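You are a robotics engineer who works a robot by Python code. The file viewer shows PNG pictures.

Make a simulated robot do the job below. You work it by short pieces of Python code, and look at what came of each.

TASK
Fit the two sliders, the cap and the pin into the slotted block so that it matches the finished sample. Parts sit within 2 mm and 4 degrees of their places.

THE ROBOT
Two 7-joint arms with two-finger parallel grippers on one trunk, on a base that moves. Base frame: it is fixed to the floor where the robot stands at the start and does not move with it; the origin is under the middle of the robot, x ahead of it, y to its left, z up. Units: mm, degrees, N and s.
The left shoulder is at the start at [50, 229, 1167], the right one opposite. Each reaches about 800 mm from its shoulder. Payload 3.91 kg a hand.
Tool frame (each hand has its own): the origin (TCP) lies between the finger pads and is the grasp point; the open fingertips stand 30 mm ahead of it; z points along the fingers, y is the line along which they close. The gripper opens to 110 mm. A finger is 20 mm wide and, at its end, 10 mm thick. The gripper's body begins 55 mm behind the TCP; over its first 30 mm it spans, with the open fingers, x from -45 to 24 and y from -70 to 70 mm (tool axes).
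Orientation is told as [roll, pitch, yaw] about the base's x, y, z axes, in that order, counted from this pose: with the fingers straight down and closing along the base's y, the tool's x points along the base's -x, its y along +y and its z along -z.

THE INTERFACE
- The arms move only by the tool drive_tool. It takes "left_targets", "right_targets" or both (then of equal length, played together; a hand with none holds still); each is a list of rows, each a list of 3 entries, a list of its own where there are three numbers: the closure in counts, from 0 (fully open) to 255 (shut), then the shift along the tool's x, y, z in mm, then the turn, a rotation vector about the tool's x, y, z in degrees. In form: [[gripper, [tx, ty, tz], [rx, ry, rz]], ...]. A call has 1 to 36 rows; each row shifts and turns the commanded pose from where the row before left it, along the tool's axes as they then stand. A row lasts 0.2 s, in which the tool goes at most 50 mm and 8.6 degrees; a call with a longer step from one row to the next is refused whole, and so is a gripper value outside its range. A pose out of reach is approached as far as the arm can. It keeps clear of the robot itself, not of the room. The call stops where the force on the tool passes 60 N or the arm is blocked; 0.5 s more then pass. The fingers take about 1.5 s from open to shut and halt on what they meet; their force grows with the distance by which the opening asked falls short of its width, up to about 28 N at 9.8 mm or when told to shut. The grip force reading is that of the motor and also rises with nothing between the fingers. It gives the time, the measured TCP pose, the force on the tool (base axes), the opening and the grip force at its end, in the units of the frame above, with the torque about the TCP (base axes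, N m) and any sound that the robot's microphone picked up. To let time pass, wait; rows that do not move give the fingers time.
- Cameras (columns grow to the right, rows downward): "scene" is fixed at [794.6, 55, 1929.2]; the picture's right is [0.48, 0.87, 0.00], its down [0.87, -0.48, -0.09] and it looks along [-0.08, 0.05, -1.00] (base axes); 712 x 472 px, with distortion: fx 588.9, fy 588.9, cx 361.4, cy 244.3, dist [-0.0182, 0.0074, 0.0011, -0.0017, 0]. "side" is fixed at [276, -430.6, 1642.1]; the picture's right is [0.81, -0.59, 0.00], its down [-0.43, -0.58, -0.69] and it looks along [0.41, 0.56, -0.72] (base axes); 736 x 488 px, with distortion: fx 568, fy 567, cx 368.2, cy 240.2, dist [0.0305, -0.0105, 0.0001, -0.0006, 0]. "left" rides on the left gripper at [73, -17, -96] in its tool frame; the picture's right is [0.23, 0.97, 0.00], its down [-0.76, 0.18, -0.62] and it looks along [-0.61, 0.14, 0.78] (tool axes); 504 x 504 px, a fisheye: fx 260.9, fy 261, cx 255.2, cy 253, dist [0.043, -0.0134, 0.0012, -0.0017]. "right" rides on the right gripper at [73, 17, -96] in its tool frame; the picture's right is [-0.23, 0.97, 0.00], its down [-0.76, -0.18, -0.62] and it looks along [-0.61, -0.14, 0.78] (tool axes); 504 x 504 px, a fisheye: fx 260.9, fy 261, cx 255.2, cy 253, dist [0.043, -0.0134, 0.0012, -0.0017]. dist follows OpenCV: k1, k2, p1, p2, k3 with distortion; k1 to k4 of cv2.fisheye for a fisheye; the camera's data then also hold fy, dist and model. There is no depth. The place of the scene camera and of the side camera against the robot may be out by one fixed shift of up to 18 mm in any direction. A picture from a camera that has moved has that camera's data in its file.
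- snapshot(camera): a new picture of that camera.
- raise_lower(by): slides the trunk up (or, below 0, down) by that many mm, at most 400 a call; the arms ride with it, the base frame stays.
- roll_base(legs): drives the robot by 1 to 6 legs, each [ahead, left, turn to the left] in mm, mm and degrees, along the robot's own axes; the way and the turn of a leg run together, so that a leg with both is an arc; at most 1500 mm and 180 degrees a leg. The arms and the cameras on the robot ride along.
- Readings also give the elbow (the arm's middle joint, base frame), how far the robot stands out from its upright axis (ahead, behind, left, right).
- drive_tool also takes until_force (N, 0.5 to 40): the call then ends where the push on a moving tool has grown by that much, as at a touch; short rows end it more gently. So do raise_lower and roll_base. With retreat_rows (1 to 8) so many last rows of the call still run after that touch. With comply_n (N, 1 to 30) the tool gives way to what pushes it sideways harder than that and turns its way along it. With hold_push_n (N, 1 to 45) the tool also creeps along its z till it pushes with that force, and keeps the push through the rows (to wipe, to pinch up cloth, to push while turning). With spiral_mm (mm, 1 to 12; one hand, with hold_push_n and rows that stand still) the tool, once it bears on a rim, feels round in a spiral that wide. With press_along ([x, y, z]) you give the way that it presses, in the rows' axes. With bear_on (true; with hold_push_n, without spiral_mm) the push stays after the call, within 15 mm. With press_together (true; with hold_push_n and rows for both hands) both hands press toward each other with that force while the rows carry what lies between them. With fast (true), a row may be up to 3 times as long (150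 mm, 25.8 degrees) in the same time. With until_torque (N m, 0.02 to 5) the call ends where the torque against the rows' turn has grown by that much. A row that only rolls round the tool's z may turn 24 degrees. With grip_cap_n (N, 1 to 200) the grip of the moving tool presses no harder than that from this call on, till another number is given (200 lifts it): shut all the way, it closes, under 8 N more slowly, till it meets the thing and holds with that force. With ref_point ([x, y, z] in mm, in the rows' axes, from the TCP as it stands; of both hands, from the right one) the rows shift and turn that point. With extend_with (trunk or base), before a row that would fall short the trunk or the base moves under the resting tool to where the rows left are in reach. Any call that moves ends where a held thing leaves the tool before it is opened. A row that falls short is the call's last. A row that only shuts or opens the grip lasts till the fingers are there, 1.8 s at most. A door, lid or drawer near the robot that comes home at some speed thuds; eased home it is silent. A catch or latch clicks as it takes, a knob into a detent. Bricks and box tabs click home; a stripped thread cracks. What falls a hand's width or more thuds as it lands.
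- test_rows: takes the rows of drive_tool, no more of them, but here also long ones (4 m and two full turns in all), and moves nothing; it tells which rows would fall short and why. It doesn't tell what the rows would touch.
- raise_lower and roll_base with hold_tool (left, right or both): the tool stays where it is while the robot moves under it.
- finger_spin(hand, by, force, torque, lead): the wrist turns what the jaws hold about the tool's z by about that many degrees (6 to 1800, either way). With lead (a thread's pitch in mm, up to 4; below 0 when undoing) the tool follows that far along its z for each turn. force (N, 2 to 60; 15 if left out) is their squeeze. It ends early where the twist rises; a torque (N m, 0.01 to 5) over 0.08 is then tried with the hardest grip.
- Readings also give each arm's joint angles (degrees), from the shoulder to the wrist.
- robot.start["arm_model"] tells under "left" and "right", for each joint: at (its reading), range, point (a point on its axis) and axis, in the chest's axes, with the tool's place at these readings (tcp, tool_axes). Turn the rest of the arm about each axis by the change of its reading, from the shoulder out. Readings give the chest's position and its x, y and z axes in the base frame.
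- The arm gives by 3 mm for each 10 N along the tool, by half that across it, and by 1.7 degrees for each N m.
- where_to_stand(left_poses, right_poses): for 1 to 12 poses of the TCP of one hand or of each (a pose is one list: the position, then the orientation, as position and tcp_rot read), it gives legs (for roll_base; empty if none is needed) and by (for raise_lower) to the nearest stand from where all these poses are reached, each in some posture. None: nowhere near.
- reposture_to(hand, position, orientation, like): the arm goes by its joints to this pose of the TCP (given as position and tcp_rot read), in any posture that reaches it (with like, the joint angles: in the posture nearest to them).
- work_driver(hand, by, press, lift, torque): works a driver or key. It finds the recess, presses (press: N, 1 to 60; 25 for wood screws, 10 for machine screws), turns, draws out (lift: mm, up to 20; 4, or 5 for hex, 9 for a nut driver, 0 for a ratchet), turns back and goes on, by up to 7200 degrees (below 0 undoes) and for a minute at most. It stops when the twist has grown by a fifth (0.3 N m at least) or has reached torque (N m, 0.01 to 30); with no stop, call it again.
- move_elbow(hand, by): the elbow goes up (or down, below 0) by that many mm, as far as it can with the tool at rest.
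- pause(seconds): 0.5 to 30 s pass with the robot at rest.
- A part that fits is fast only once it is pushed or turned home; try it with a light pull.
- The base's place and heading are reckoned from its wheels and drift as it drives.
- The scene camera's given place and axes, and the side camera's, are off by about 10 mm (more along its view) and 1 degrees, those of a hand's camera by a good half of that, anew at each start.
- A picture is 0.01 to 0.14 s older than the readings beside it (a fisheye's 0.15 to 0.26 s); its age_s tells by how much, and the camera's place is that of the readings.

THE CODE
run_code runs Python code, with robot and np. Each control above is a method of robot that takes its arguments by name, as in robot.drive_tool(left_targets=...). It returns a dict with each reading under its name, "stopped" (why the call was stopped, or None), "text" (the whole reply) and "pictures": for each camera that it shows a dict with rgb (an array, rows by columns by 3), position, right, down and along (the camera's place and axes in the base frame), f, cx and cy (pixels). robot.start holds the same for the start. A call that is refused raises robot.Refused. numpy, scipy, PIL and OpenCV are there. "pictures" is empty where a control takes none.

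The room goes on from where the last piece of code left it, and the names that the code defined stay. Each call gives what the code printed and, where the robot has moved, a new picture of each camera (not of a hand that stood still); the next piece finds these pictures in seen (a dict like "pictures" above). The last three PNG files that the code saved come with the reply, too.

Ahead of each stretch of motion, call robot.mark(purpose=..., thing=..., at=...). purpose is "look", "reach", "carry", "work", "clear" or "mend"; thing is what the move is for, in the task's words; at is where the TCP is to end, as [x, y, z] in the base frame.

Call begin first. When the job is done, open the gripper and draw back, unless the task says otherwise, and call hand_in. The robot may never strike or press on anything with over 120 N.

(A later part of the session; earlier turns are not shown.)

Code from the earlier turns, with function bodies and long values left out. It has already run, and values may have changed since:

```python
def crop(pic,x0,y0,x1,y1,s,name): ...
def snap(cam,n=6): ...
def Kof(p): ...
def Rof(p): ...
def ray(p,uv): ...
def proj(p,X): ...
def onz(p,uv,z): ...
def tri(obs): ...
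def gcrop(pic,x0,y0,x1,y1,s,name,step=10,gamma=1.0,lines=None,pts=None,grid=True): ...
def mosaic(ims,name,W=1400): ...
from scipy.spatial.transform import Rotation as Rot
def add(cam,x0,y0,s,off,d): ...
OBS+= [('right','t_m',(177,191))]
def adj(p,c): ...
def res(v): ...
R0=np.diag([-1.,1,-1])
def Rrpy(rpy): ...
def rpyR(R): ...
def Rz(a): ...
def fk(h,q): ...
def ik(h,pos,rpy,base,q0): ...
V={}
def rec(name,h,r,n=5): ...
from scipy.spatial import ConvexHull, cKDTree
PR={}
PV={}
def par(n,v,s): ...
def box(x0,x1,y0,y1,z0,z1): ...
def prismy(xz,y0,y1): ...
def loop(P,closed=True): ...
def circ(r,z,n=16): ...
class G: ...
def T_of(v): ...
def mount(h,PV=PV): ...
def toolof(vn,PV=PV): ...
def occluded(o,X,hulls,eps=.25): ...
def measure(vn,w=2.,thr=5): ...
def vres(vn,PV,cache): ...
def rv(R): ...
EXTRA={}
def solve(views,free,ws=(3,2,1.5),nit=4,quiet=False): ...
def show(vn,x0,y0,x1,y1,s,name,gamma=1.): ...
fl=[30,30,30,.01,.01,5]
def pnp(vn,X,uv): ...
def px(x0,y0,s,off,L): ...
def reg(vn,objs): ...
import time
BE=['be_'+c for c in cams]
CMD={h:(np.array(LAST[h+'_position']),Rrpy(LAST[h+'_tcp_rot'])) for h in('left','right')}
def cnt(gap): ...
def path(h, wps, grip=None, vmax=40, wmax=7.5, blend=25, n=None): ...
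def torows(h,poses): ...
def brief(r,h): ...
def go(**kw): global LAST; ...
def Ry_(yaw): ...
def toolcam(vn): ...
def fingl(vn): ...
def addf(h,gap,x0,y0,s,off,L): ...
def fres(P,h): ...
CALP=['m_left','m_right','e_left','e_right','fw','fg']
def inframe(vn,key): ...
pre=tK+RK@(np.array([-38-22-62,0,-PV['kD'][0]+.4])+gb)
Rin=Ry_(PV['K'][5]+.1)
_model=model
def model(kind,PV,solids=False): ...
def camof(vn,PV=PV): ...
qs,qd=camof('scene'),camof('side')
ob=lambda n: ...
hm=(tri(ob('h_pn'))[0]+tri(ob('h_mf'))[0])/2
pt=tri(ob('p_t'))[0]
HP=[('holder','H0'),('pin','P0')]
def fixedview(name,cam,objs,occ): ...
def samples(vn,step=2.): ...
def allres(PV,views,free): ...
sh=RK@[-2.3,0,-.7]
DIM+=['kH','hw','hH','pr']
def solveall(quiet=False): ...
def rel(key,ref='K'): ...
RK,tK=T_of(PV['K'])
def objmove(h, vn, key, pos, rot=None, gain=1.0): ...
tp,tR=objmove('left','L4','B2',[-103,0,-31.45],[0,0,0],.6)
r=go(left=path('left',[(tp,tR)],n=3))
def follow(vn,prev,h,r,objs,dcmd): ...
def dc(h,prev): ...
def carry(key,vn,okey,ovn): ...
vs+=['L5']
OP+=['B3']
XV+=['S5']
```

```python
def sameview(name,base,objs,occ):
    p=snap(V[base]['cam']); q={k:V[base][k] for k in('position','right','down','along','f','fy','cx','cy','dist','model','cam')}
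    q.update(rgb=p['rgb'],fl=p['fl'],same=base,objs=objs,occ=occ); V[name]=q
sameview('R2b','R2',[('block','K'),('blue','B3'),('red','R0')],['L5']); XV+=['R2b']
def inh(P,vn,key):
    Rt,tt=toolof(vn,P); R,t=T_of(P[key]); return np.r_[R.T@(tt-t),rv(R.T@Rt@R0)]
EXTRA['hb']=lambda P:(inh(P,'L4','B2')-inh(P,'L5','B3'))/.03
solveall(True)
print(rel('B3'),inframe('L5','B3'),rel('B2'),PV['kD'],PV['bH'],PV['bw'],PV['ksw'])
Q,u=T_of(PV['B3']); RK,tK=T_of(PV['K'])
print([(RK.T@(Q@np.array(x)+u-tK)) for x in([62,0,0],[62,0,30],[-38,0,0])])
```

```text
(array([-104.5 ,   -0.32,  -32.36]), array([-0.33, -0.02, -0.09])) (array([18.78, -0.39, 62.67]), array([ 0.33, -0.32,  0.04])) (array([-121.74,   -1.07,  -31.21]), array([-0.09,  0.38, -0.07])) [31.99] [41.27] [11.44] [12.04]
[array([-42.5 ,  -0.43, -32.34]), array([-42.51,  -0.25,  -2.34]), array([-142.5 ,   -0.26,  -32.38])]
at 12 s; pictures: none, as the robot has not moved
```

```python
p0,Rc=CMD['left']; ps=[]
for x in [1.5,3,4,5,6,7.5,10,14,19,24,29,33]: ps.append((p0+RK@[x,.35,.75],Rc,255))
r=go(left=ps,until_force=4)
print(r['text'][:200])
```

```text
t 15.3 stop stopped in row 12 (left hand): the force on the tool changed by as much as was asked; the commanded pose now lies on the row's line, as far along as the tool got left [819.9, 73.3, 961.1] [-0.2, -0.4, 77.4] F [0.9, 0.4, -2.6] T [0.04, -0.07, -0.03] gap 23.3 28.1 | cmd [819.9  73.3 961.1] [-0.11 -0.23 77.31] chest [387.8, 122.2, 1167.1]
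t: 15.3
left_position: [819.9, 73.3, 961.1]
left_tcp_rot: [-0.2, -0.4, 77.4]
left_contact_force: [0.9, 0.4, -2.6]
left_ft_torque: [0.04, -0.07, -0.03]
left_finger_gap: 23.3
left_grasp_force: 28.1
left
at 15 s; pictures: scene, left, side
```

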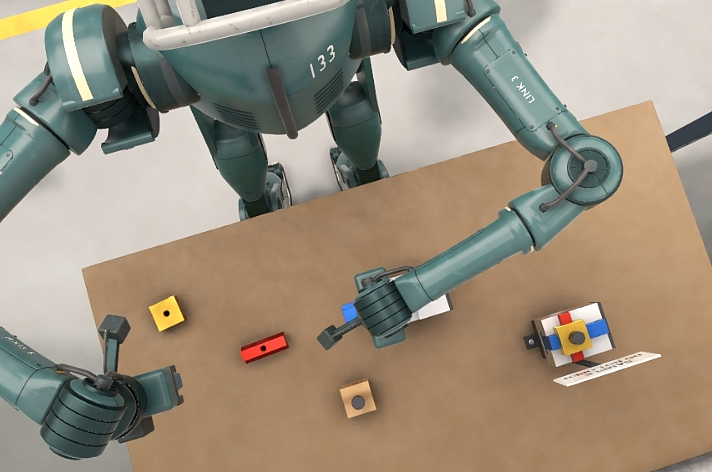

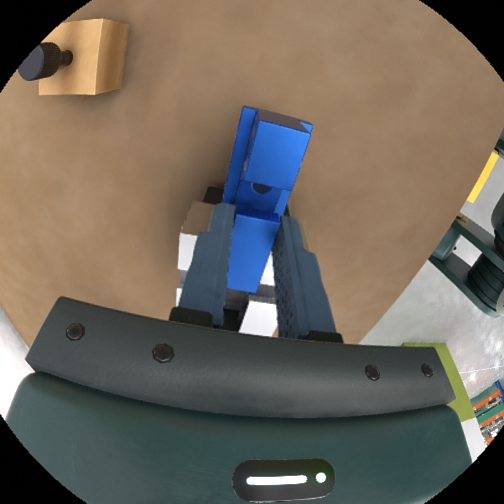

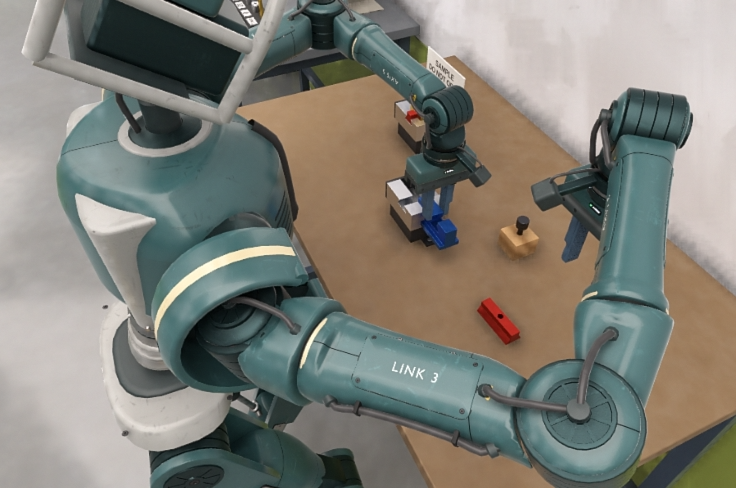

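```python
s=(RK.T@(np.array(r['left_position'])-p0))[0]; CMD['left']=(p0+RK@[s,.35,.75],Rc); print(s)
follow('L6','L5','left',r,[('block','K'),('blue','B4')]+HP,dc('left','L5')); carry('B4','L6','B3','L5')
fixedview('S6','side',[('block','K'),('blue','B4')],['L6']); sameview('R2c','R2',[('block','K'),('blue','B4'),('red','R0')],['L6'])
solve(['L6','S6','R2c'],['v_L6','B4'],ws=(3,2,1.5),nit=8)
print(rel('B4'),inframe('L6','B4'))
mosaic([show('L6',165,180,325,340,6,None),show('S6',380,165,490,275,9,None)],'a.png')
```

```text
31.32836504365366
L6 cam in tool [ 72.75 -16.64 -95.45] [[0.2249, 0.9744, -0.0007], [-0.7625, 0.1756, -0.6227], [-0.6066, 0.1406, 0.7824]]
L6 389 med 0.11; S6 84 med 0.11; R2c 93 med 0.11; 

 v_L6 [ 1.89 -0.94 -5.58 -0.    0.39  0.57] +- [0.27 0.29 0.17 0.09 0.09 0.05]
 B4 [817.11  55.88 897.52  -0.61  -0.17  77.39] +- [0.13 0.16 0.19 0.2  0.14 0.11]
(array([-71.82,  -0.07, -31.9 ]), array([-0.61, -0.17,  0.05])) (array([18.77, -0.57, 62.68]), array([ 0.57, -0.31, -0.08]))
at 15 s; pictures: a.png
```

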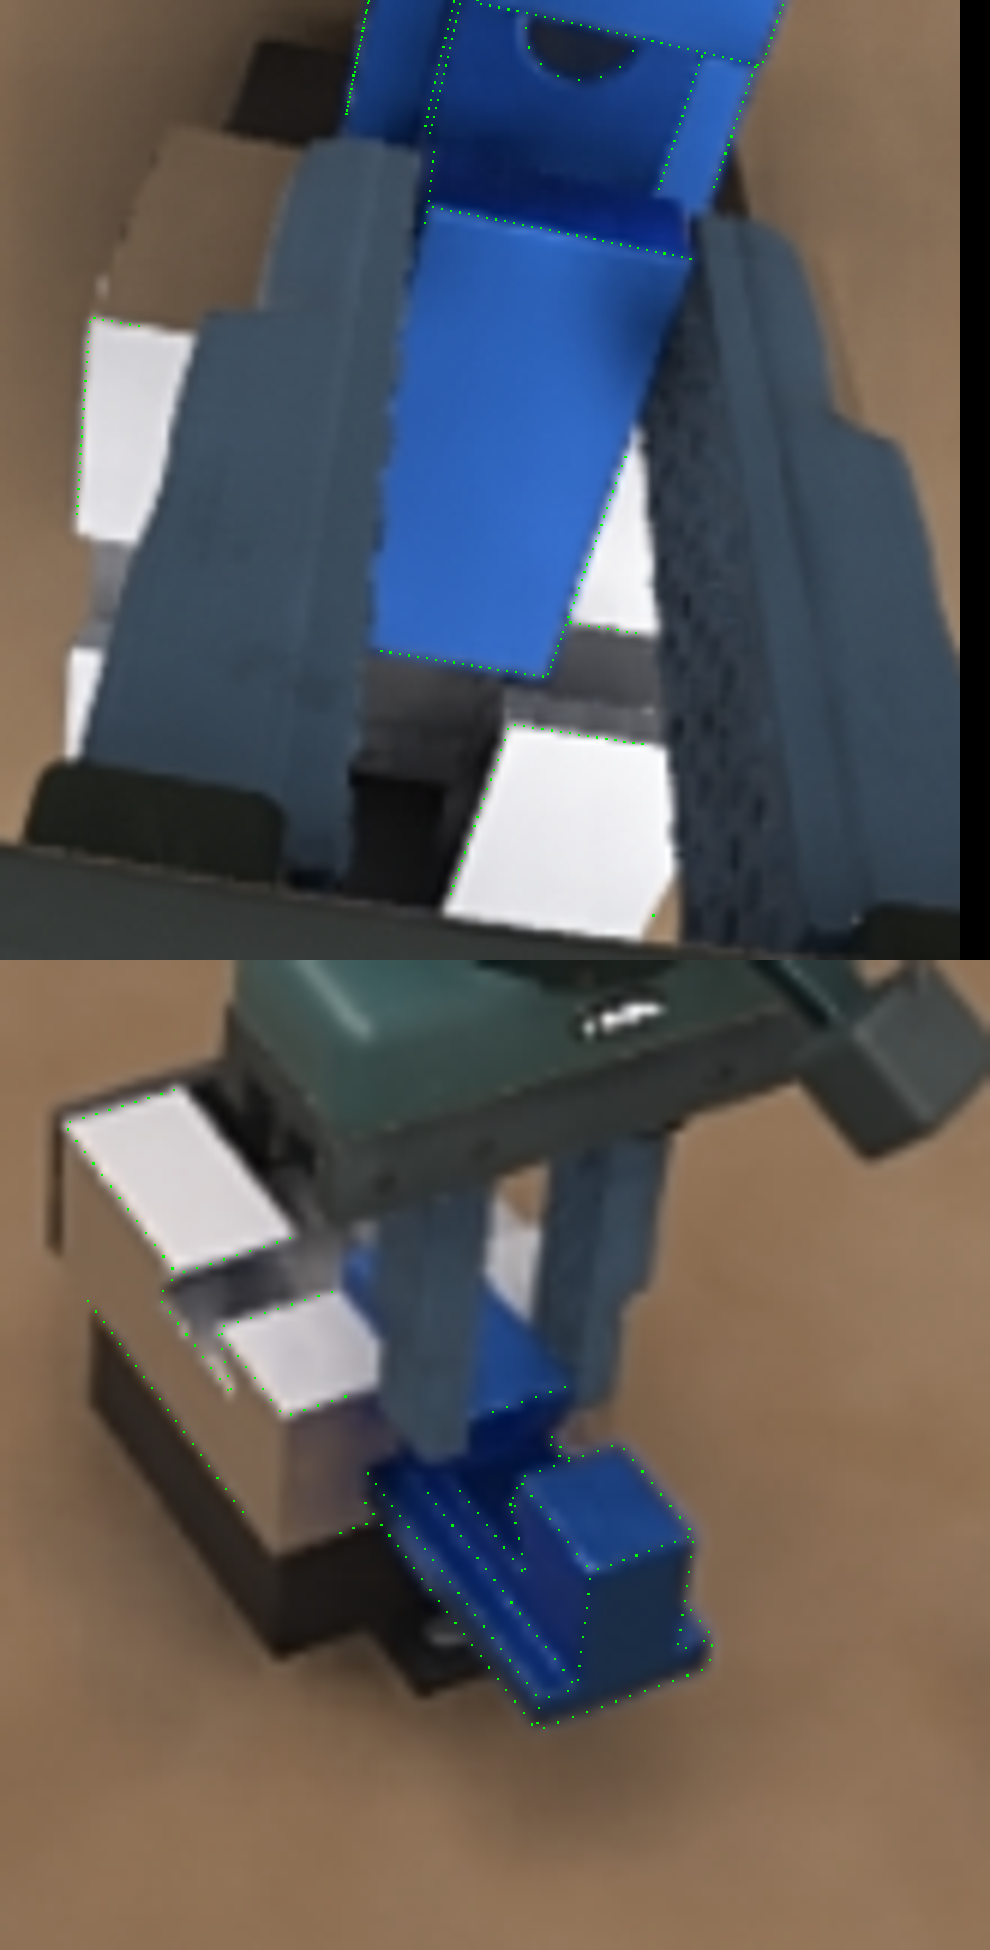

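```python
p1=CMD['left'][0]; ps=[]
xs=[2,4,6,8,11,14,17,20,24]+list(np.arange(28.5,65,4.5))+[67.5,69.5,70.7,71.5,72.2,72.9]
for x in xs: ps.append((p1+RK@[x,0,.1],Rc,255))
r=go(left=ps,until_force=7)
s=(RK.T@(np.array(r['left_position'])-p1))[0]; print(s)
if r['stopped']: CMD['left']=(p1+RK@[s,0,.1],Rc)
print([l for l in r['text'].split('\n') if 'sound' in l or 'hear' in l])
follow('L7','L6','left',r,[('block','K'),('blue','B5')],dc('left','L6')); carry('B5','L7','B4','L6')
fixedview('S7','side',[('block','K'),('blue','B5')],['L7']); sameview('R2d','R2',[('block','K'),('blue','B5'),('red','R0')],['L7'])
solve(['L7','S7','R2d'],['v_L7','B5'],ws=(3,2,1.5),nit=8)
print(rel('B5'),inframe('L7','B5'))
mosaic([show('L7',165,90,365,320,5,None),show('S7',380,150,490,260,7,None)],'a.png')
```

```text
t 20.4 stop None left [836.4, 141.2, 960.8] [-0.1, -0.2, 77.2] F [3.3, -1.5, -3.5] T [-0.09, -0.09, -0.05] gap 23.3 28.2 | cmd [836.05 144.39 960.52] [-0.11 -0.23 77.31] chest [388.0, 122.0, 1167.1]
69.86543711923454
[]
L7 cam in tool [ 71.55 -17.32 -95.12] [[0.2303, 0.9731, 0.0001], [-0.7605, 0.1801, -0.6239], [-0.6071, 0.1436, 0.7815]]
L7 333 med 0.11; S7 77 med 0.07; R2d 84 med 0.13; 

 v_L7 [ 0.67  1.58 -4.2  -0.08  0.33  0.5 ] +- [0.31 0.27 0.17 0.12 0.13 0.07]
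 B5 [832.12 127.33 898.45   0.87   0.08  77.42] +- [0.21 0.19 0.22 0.35 0.18 0.11]
(array([  1.18,   0.94, -30.97]), array([0.87, 0.08, 0.08])) (array([18.74,  0.03, 62.59]), array([-0.91, -0.39, -0.06]))
at 20 s; pictures: scene, left, side, a.png
```

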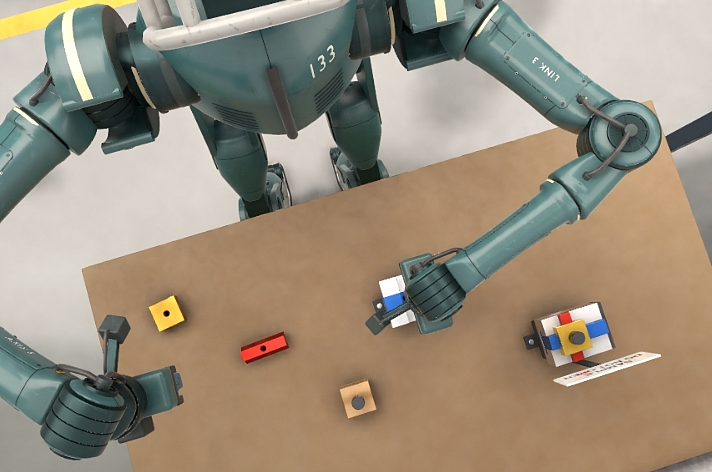

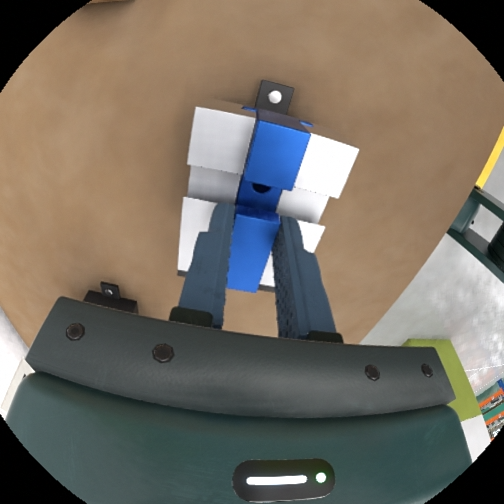

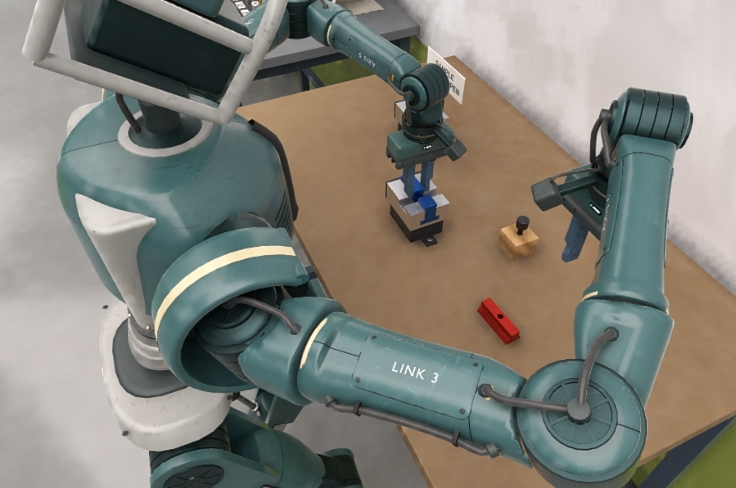

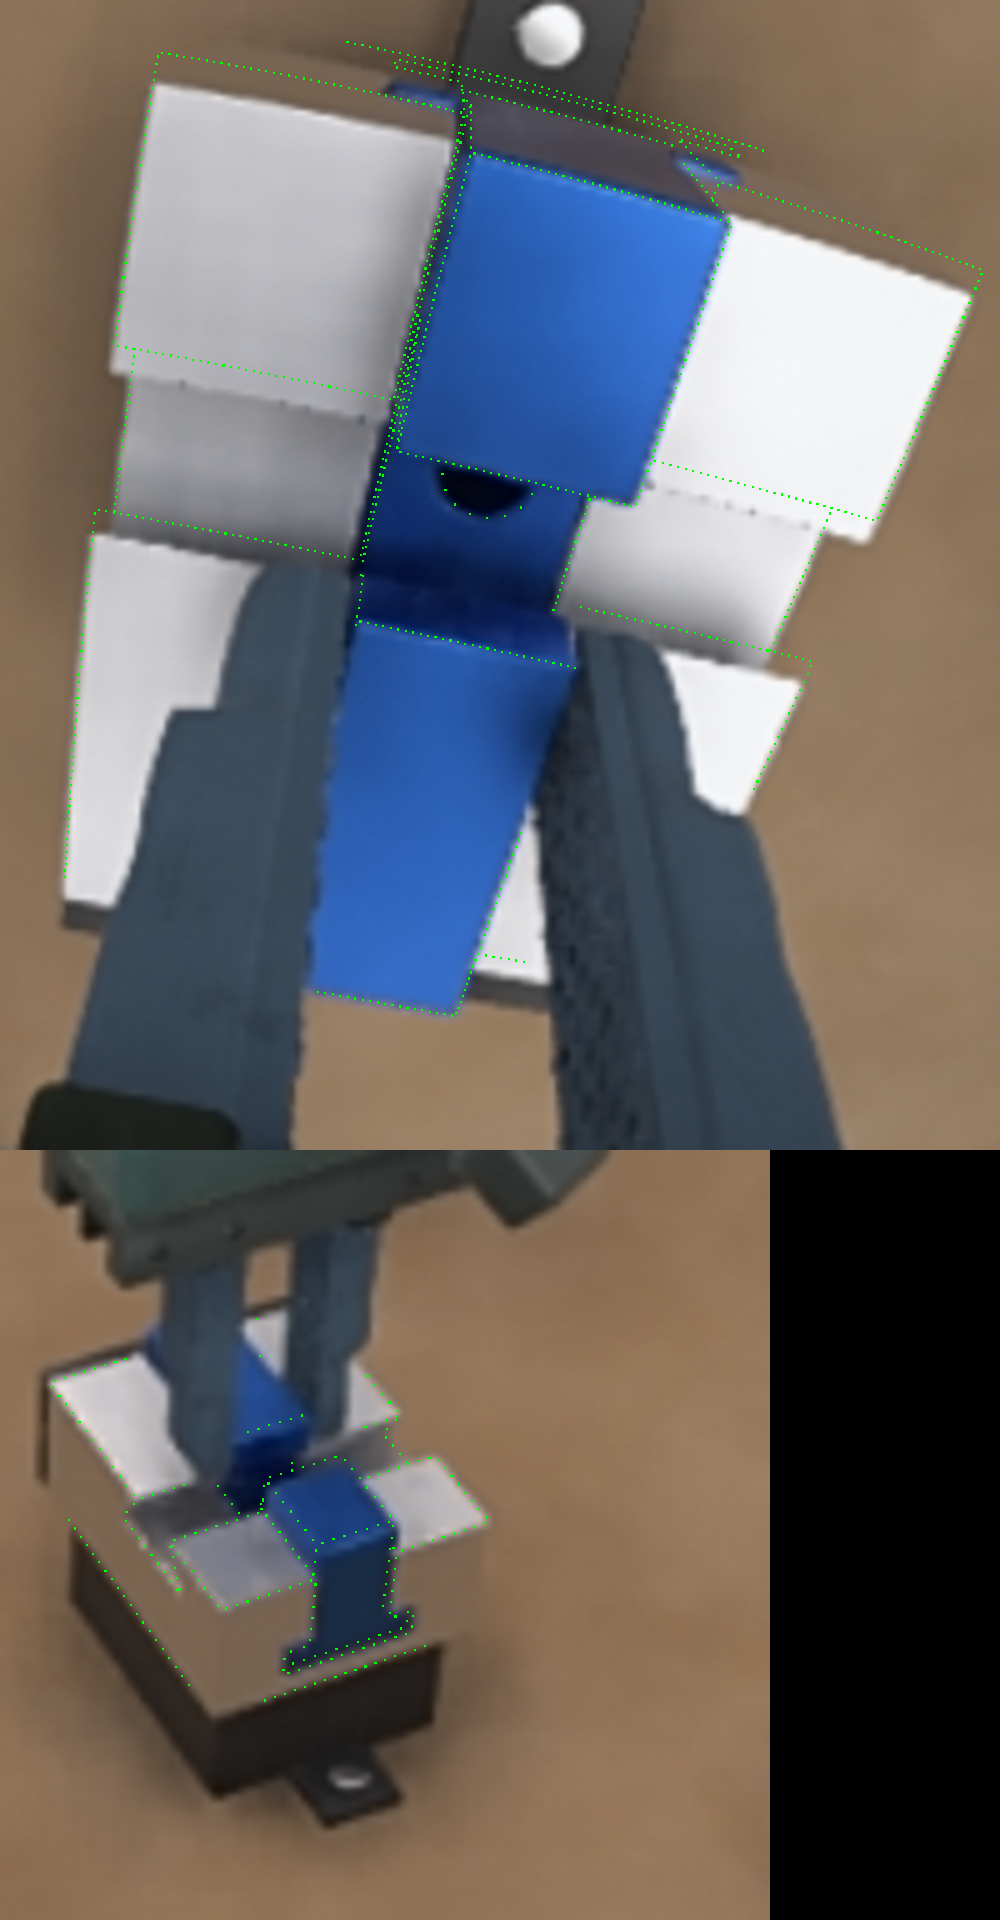

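```python
sh=RK@[-2.9,-.6,-.5]; PV['v_L7'][:3]+=sh; PV['B5'][:3]+=sh
solve(['L7','S7','R2d'],['v_L7','B5'],ws=(3,2,1.5),nit=8)
print(rel('B5'),inframe('L7','B5'),toolof('L7')[1])
show('L7',165,90,365,320,5,'a.png')
```

```text
L7 405 med 0.11; S7 71 med 0.07; R2d 85 med 0.13; 

 v_L7 [ 0.08 -1.   -4.2  -0.15  0.35  0.48] +- [0.3  0.23 0.16 0.11 0.12 0.05]
 B5 [831.5  124.56 898.38   0.87   0.15  77.41] +- [0.21 0.16 0.21 0.35 0.17 0.1 ]
(array([ -1.66,   0.94, -31.04]), array([0.87, 0.15, 0.07])) (array([18.74,  0.02, 62.59]), array([-0.91, -0.39, -0.07])) [836.53 142.81 960.91]
at 20 s; pictures: a.png
```

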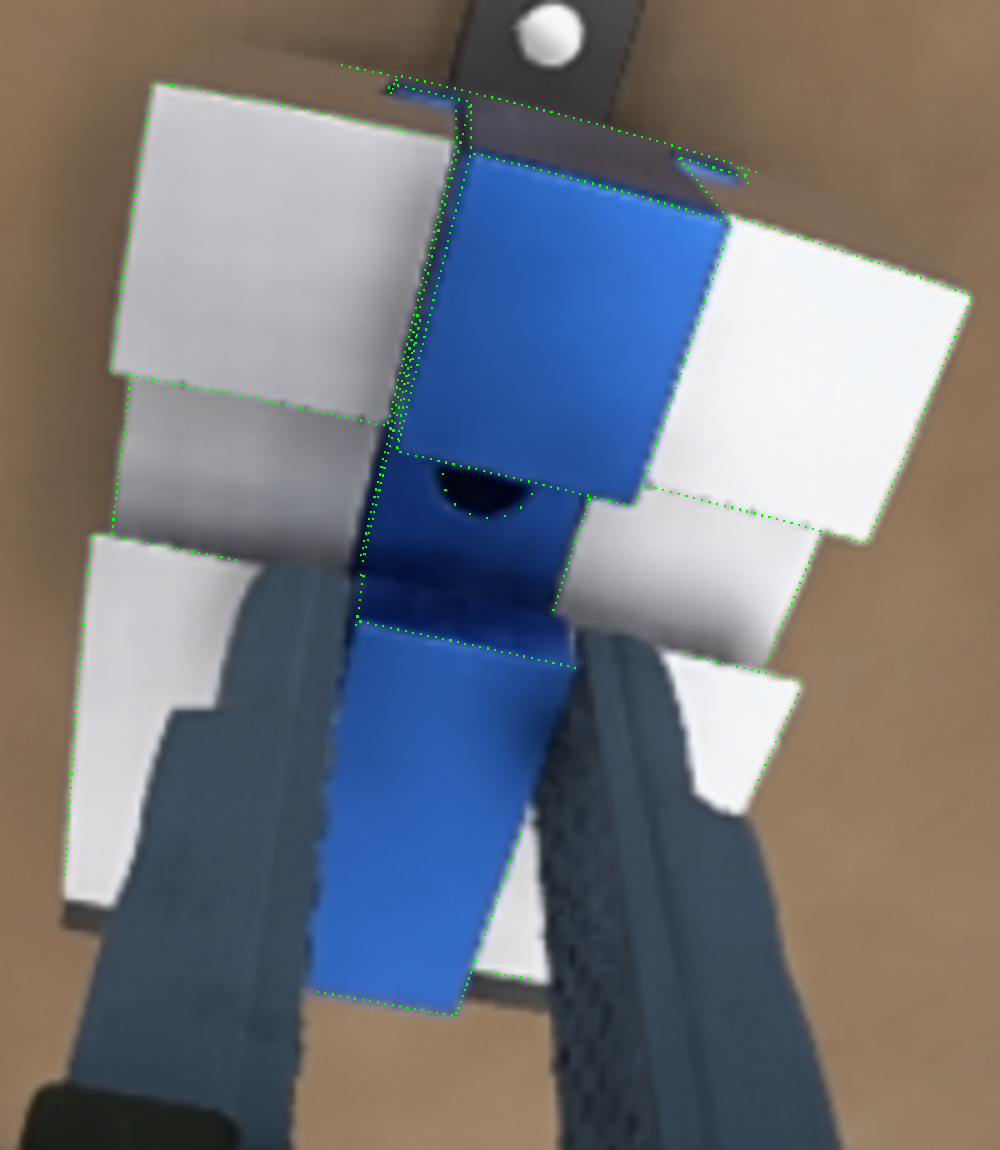

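```python
p2=CMD['left'][0]
ps=[(p2+RK@[x,-.4,-.3],Rc,255) for x in (.9,1.7,2.4,3.0)]
r=go(left=ps,until_force=7)
follow('L8','L7','left',r,[('block','K'),('blue','B6')],(RK@[1.7,-.3,-.2],np.eye(3))); carry('B6','L8','B5','L7')
solve(['L8'],['v_L8','B6'],ws=(3,2,1.5),nit=8)
print(rel('B6'),inframe('L8','B6'),toolof('L8')[1],RK.T@r['left_contact_force'])
show('L8',165,90,365,320,5,'a.png')
```

```text
t 21.4 stop None left [836.4, 142.0, 960.3] [-0.1, 0.0, 77.3] F [0.4, -6.2, -3.4] T [-0.14, -0.03, 0.04] gap 23.3 27.8 | cmd [837.1  147.23 960.22] [-0.11 -0.23 77.31] chest [386.2, 122.3, 1166.7]
L8 cam in tool [ 71.17 -17.33 -95.17] [[0.2286, 0.9735, 0.001], [-0.7615, 0.1794, -0.6229], [-0.6065, 0.1417, 0.7823]]
L8 393 med 0.11; 

 v_L8 [ 0.19 -0.59 -3.77 -0.12  0.39  0.48] +- [0.3  0.23 0.16 0.11 0.12 0.05]
 B6 [831.82 126.07 898.12   0.8    0.17  77.36] +- [0.22 0.3  0.34 0.36 0.28 0.11]
(array([ -0.12,   0.96, -31.3 ]), array([0.8 , 0.17, 0.02])) (array([18.76, -0.05, 62.77]), array([-0.85, -0.17, -0.01])) [836.87 144.35 960.83] [-5.96 -1.75 -3.4 ]
at 21 s; pictures: scene, side, a.png
```

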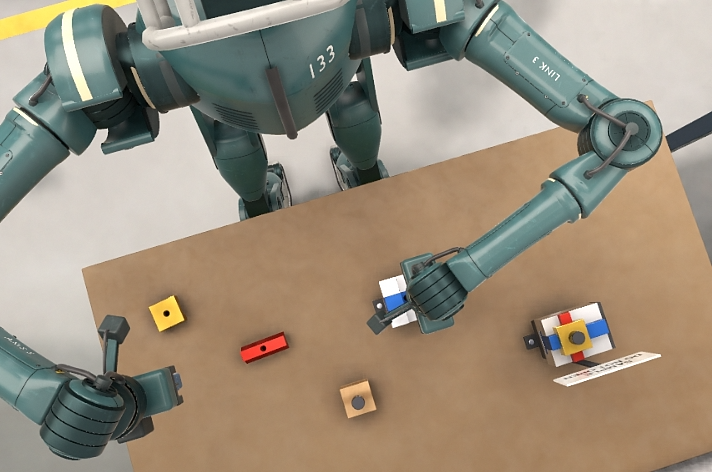

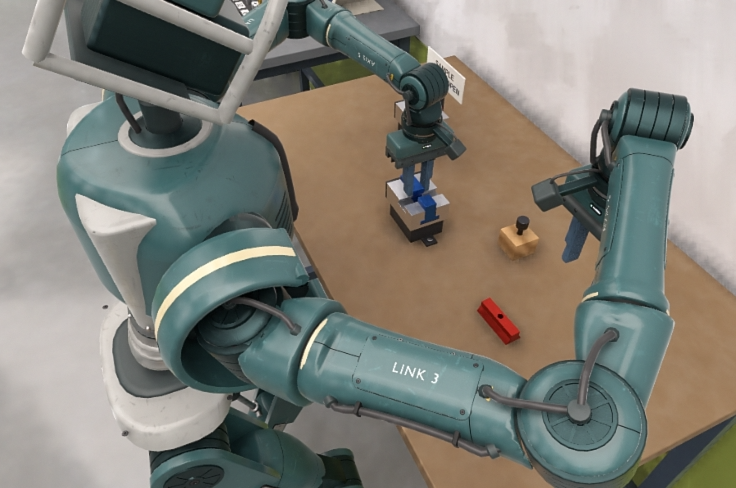

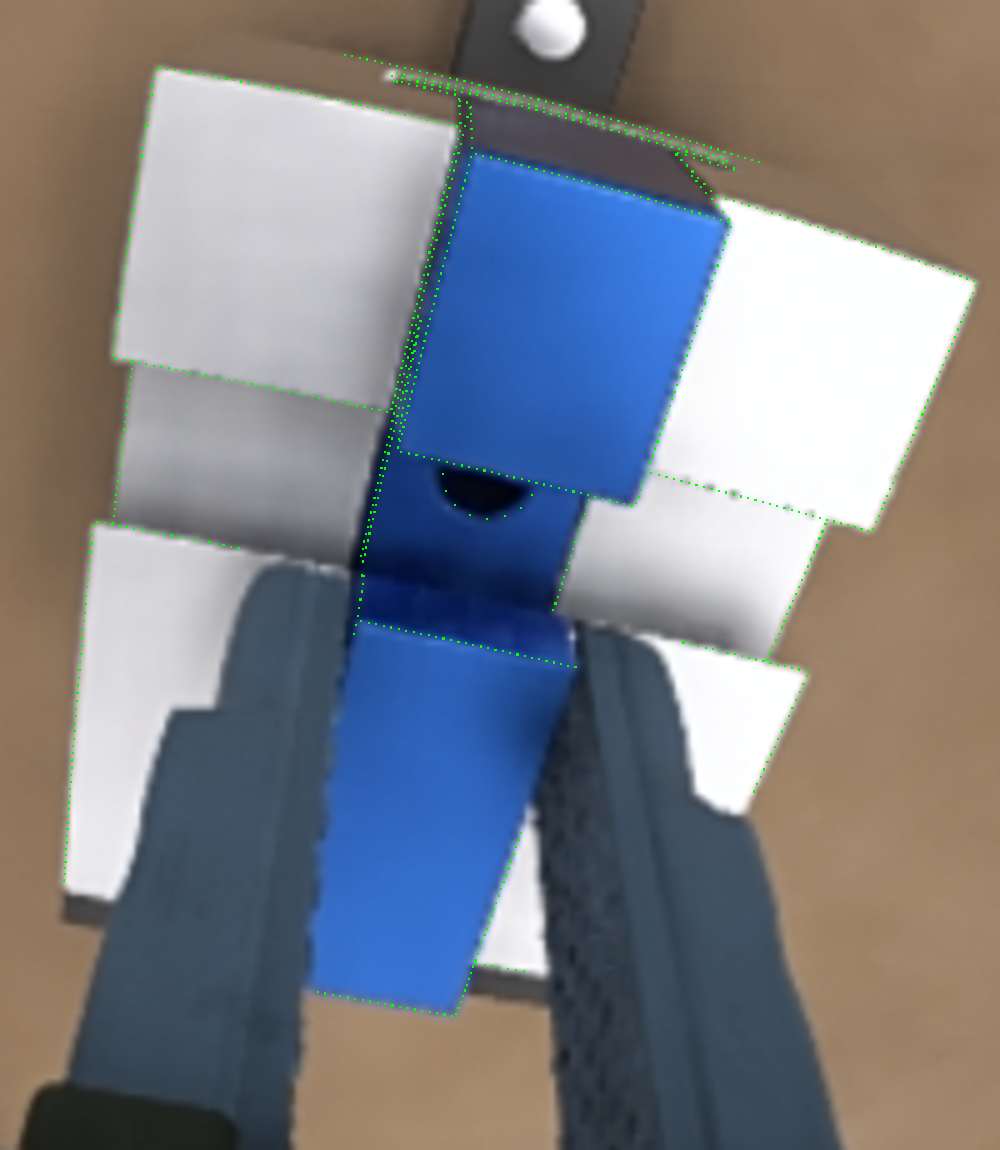

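```python
CMD['left']=(CMD['left'][0]-RK@[2,0,0],Rc); pL=CMD['left'][0]; park=np.array([760,355,1010.])
robot.mark(purpose='clear',thing='blue slider',at=park.tolist())
g=cnt(40)
r=go(left=[(pL,Rc,g),(pL+[0,0,8],Rc,g),(pL+[0,0,24],Rc,g)])
RR,tR_=T_of(PV['R0']); gR=tR_+[0,0,43.4]; yR=Ry_(PV['R0'][5])
pl=path('left',[(pL+[0,15,50],Ry_(70)),(park,Ry_(-13.4))],n=15)
pr=path('right',[(gR+[0,0,70],yR),(gR+[0,0,35],yR)],n=15,grip=cnt(40))
t=robot.test_rows(left_targets=torows('left',pl),right_targets=torows('right',pr))['text']; print(t,max(np.linalg.norm(x[2]) for x in torows('left',pl)+torows('right',pr)))
if 'every row' in t:
    robot.mark(purpose='reach',thing='red slider',at=gR.tolist())
    r=go(left=pl,right=pr)
    par('BF',[*(tK+[0,0,-32]),0,0,PV['K'][5]],[3,3,1,.3,.3,1])
    rec('R3','right',r); reg('R3',[('red','R0'),('cap','C0')]+HP); V['R3']['cmd']=CMD['right']
    rec('L9','left',r); reg('L9',[('block','K'),('blue','BF')]+HP)
    mosaic([show('R3',60,20,460,340,3,None),show('L9',0,130,200,330,5,None)],'a.png')
```

```text
t 23.1 stop None left [835.3, 146.7, 984.4] [-0.1, 0.1, 77.3] F [-0.5, 0.7, -1.1] T [0.01, -0.01, 0.01] gap 40.1 0.0 | cmd [836.66 145.28 984.22] [-0.11 -0.23 77.31] chest [385.9, 122.8, 1166.7]
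every row is in reach 7.069790610887403
t 26.5 stop None left [760.2, 355.3, 1011.1] [0.0, 0.0, -13.2] F [1.1, -0.5, 0.1] T [0.0, -0.01, -0.02] gap 40.1 0.1 | cmd [ 760.  355. 1010.] [  0.    0.  -13.4] chest [388.2, 122.6, 1167.0]
t 26.5 stop None right [785.4, -130.9, 926.3] [-0.5, 0.0, -98.8] F [-0.6, -0.3, 0.1] T [0.0, 0.01, -0.02] gap 41.0 0.1 | cmd [ 786.66 -131.08  928.22] [  0.     0.   -98.94] chest [388.2, 122.6, 1167.0]
R3 cam in tool [ 74.55  18.6  -94.47] [[-0.226, 0.9741, -0.0016], [-0.7592, -0.1772, -0.6263], [-0.6103, -0.1404, 0.7796]]
L9 cam in tool [ 72.64 -16.11 -95.8 ] [[0.2274, 0.9738, 0.0002], [-0.7613, 0.1779, -0.6235], [-0.6072, 0.1416, 0.7818]]
at 26 s; pictures: scene, right, left, side, a.png
```

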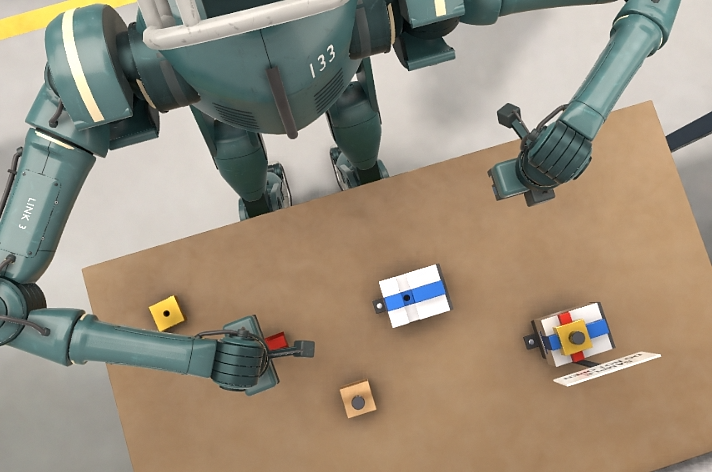

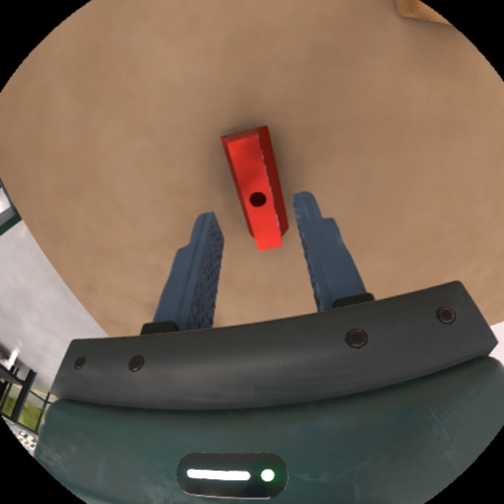

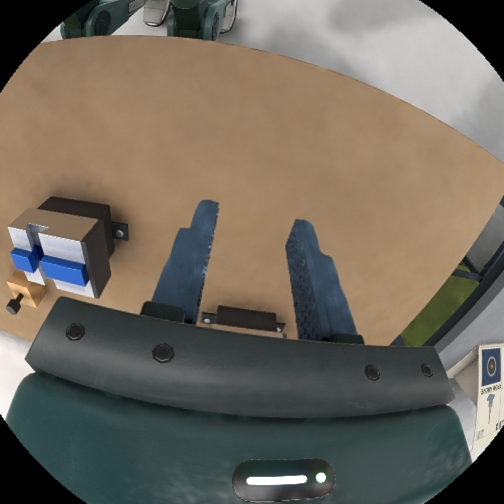

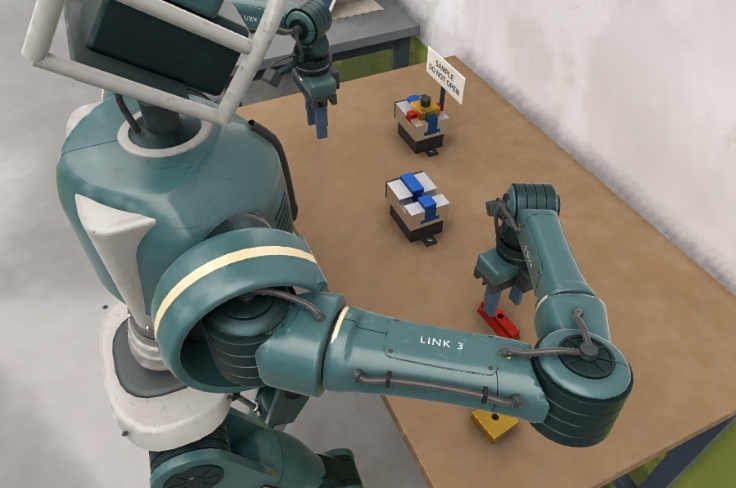

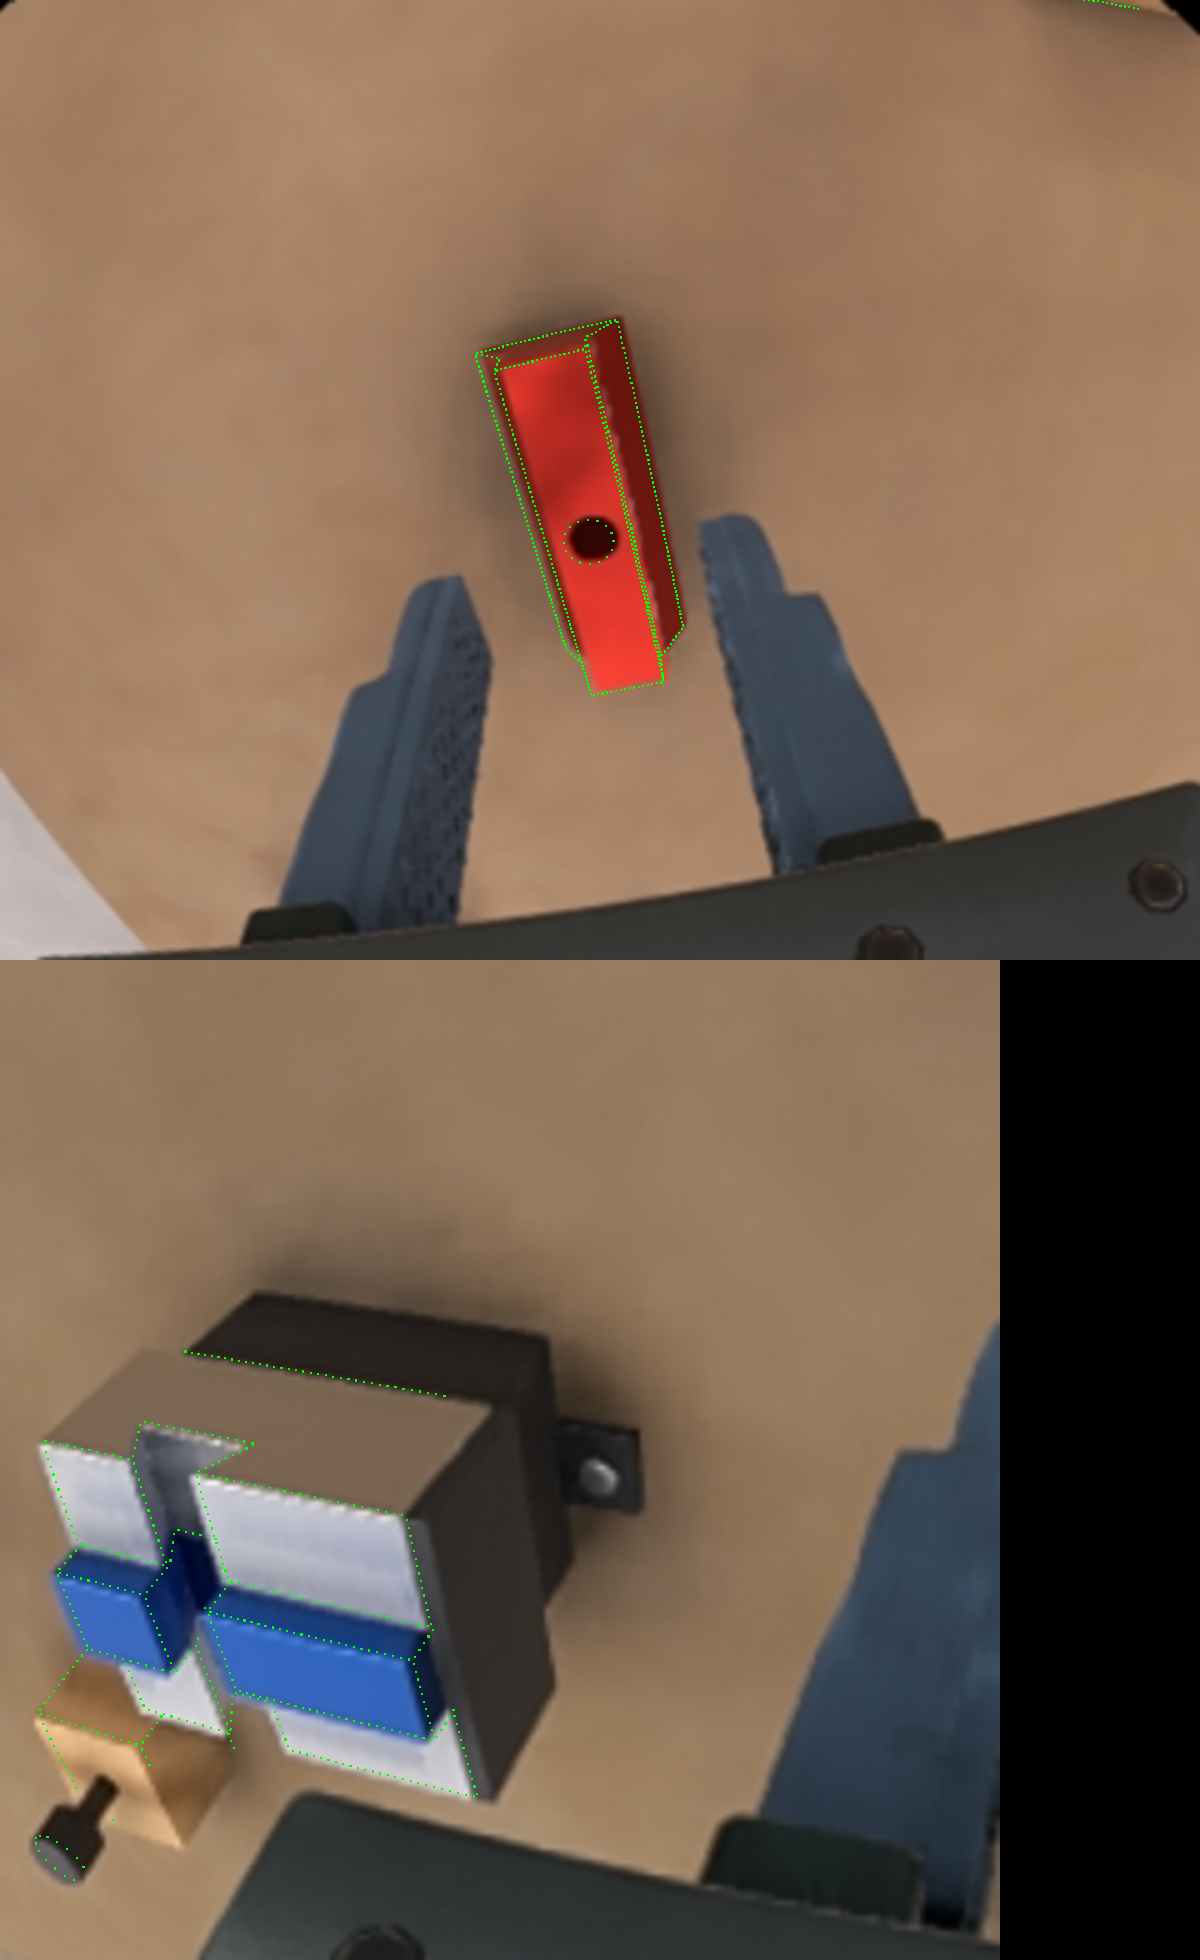

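```python
fixedview('S9','side',[('block','K'),('blue','BF')],[]); fixedview('T9','scene',[('block','K'),('blue','BF')],[])
solve(['R3'],['v_R3'],ws=(3,2),quiet=True); solve(['L9'],['v_L9'],ws=(3,2),quiet=True)
vs+=['R3','L9','L8']; XV+=['S9','T9']; OP+=['BF','B6']
EXTRA['bf']=lambda P:(P['BF'][2]-P['K'][2]+P['kD'][0])/.05
t0=time.time(); solveall(); print(time.time()-t0)
print(rel('BF'),inframe('R3','R0'),toolof('R3')[1])
```

```text
scene 358 med 0.1; side 452 med 0.09; L1 344 med 0.11; R1 224 med 0.07; L2 420 med 0.11; L3 311 med 0.12; L4 506 med 0.11; R2 234 med 0.1; L5 411 med 0.12; R3 235 med 0.08; L9 258 med 0.1; L8 391 med 0.09; S4 118 med 0.08; S5 92 med 0.1; R2b 100 med 0.09; S9 111 med 0.07; T9 109 med 0.1; 
kx0=-37.89(0.10) kx1=61.91(0.16) khw=39.95(0.09) ksw=12.05(0.08) kfw=19.50(1.50) kD=31.93(0.19) kfh=8.00(1.50) kdw=9.23(0.05) kdbw=16.80(0.60) kdd=12.30(0.15) bx0=-37.48(0.11) bx1=62.02(0.20) bw=11.45(0.04) bfw=19.70(0.06) bfh=8.82(0.36) bH=41.57(0.22) bnw=9.26(0.05) bnbw=16.00(1.50) bnz=20.17(0.31) bnz2=31.00(1.50) rl=39.80(0.14) rw=8.77(0.08) rbw=15.49(0.06) rh1=11.21(0.55) rH=21.50(0.28) cw=23.67(0.11) cH=19.42(0.49) cg1=12.50(1.50) cg2=9.50(1.50) cgh=10.02(0.87) hr=5.26(0.08) khr=5.04(0.16) kH=39.36(0.15) hw=24.89(0.07) hH=39.15(0.24) pr=10.89(0.10) be_scene=-0.15(0.09) be_side=-0.36(0.08) be_left=-0.29(0.10) be_right=-0.45(0.10) 
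 m_left [ 0.92 -0.76  5.   -0.31  0.34 -0.58] +- [0.32 0.29 0.41 0.09 0.1  0.09]
 m_right [-2.77 -1.27  4.39 -0.31  0.13  0.48] +- [0.43 0.4  0.45 0.14 0.16 0.1 ]
 e_left [ 1.06 -1.2   4.7  -0.38  0.28 -0.56] +- [0.7  0.7  0.73 0.09 0.1  0.11]
 e_right [-1.97 -1.15  2.55 -0.28  0.2   0.45] +- [1.07 1.06 1.05 0.15 0.17 0.15]fw=9.74(0.08) fg=0.81(0.13) 
 K [832.72 125.62 929.42   0.    -0.    77.37] +- [0.42 0.42 0.39 0.01 0.01 0.1 ]
 B0 [786.48 301.28 849.71  -0.     0.   -20.02] +- [0.53 0.56 0.39 0.01 0.01 0.13]
 R0 [ 786.65 -131.43  849.71    0.      0.    -98.9 ] +- [0.54 0.54 0.4  0.01 0.01 0.13]
 C0 [ 650.39 -249.68  849.71   -0.      0.     85.83] +- [0.72 0.73 0.4  0.01 0.01 0.36]
 B1 [786.65 300.3  849.71  -0.04   0.28 -20.11] +- [0.61 0.67 0.39 0.17 0.21 0.16]
 B2 [807.11   6.64 898.    -0.03   0.41  77.28] +- [0.44 0.46 0.46 0.16 0.13 0.12]
 H0 [941.37 -29.89 849.71  -0.    -0.   -12.66] +- [0.54 0.49 0.4  0.01 0.01 0.18]
 P0 [941.42 -29.91 904.39   0.     0.     0.  ] +- [0.62 0.5  0.54 0.01 0.01 0.01]
 B3 [810.14  23.61 896.88  -0.27   0.01  77.25] +- [0.45 0.47 0.48 0.17 0.14 0.13]
 BF [832.58 125.7  897.49  -0.16  -0.09  77.5 ] +- [0.5  0.5  0.41 0.27 0.22 0.36]
 B6 [831.68 125.87 897.72   0.97   0.13  77.35] +- [0.48 0.56 0.59 0.38 0.32 0.15]
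 v_scene [  6.19 -17.58 -18.21   1.2    0.17  -0.52] +- [3.45 2.82 1.67 0.15 0.2  0.09]
 v_side [ -3.61 -15.64  -5.96   0.24   0.03  -1.2 ] +- [2.06 1.76 2.42 0.09 0.13 0.1 ]
 v_L1 [-0.29 -0.5  -3.44  0.3   0.19  0.57] +- [0.8  0.71 0.71 0.08 0.11 0.1 ]
 v_R1 [ 1.55 -1.04 -2.83  0.35  0.16 -0.51] +- [0.95 0.88 0.72 0.11 0.15 0.09]
 v_L2 [-0.86 -0.69 -4.38  0.39  0.11  0.69] +- [0.61 0.63 0.53 0.08 0.12 0.11]
 v_L3 [-1.2  -0.89 -5.04  0.47  0.17  0.5 ] +- [0.64 0.84 0.49 0.12 0.15 0.14]
 v_L4 [ 0.92 -2.31 -5.52 -0.09  0.45  0.55] +- [0.54 0.52 0.45 0.08 0.1  0.1 ]
 v_R2 [ 1.32 -1.48 -2.39  0.32  0.09 -0.4 ] +- [0.85 0.91 0.76 0.12 0.12 0.09]
 v_L5 [ 1.97 -3.05 -5.85 -0.16  0.41  0.54] +- [0.57 0.55 0.49 0.1  0.11 0.11]
 v_R3 [-2.08 -2.25 -2.44  0.17 -0.29 -0.45] +- [0.66 0.67 0.58 0.17 0.16 0.13]
 v_L9 [-0.79 -0.96 -4.93  0.54  0.31  0.57] +- [0.71 0.74 0.74 0.09 0.1  0.11]
 v_L8 [ 0.37 -0.78 -3.8  -0.16  0.49  0.5 ] +- [0.53 0.49 0.48 0.12 0.13 0.11]
18.543206453323364
(array([  0.04,   0.15, -31.92]), array([-0.16, -0.09,  0.13])) (array([-1.93, -0.05, 77.12]), array([-0.51, -0.1 ,  0.18])) [ 786.89 -129.52  926.83]
at 26 s; pictures: none, as the robot has not moved
```

```python
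tgt=np.array([786.5,-132.3,893.9])
robot.mark(purpose='reach',thing='red slider',at=tgt.tolist())
r=go(right=path('right',[(tgt,CMD['right'][1])],n=4))
rec('R4','right',r); reg('R4',[('red','R0')]); V['R4']['cmd']=CMD['right']
solve(['R4'],['v_R4'],ws=(4,3,2,1.5),nit=6); g4=inframe('R4','R0'); print(g4,toolof('R4')[1])
if 43.0<g4[0][2]<44.4 and abs(g4[0][1])<1.5:
    r=go(right=[(tgt,CMD['right'][1],255)])
show('R4',180,100,340,300,6,'a.png')
```

```text
t 27.6 stop None right [786.1, -131.6, 893.7] [-0.4, 0.0, -98.7] F [-0.3, -0.5, 0.1] T [-0.01, 0.0, -0.01] gap 41.0 0.1 | cmd [ 786.5 -132.3  893.9] [  0.     0.   -98.94] chest [388.3, 122.5, 1167.4]
R4 cam in tool [ 73.47  19.36 -93.54] [[-0.2284, 0.9736, 0.0013], [-0.7604, -0.1775, -0.6247], [-0.608, -0.1436, 0.7809]]
R4 247 med 0.09; 

 v_R4 [-3.75 -1.5  -2.35  0.06 -0.29 -0.33] +- [0.26 0.26 0.28 0.12 0.11 0.07]
(array([-0.82, -0.48, 43.67]), array([-0.52, -0.07,  0.26])) [ 786.3  -130.55  893.38]
t 28.4 stop None right [786.1, -131.5, 893.6] [-0.4, 0.0, -98.7] F [0.3, 0.2, 0.5] T [-0.02, -0.04, -0.04] gap 17.4 28.3 | cmd [ 786.5 -132.3  893.9] [  0.     0.   -98.94] chest [388.3, 122.5, 1167.4]
at 28 s; pictures: scene, right, side, a.png
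```

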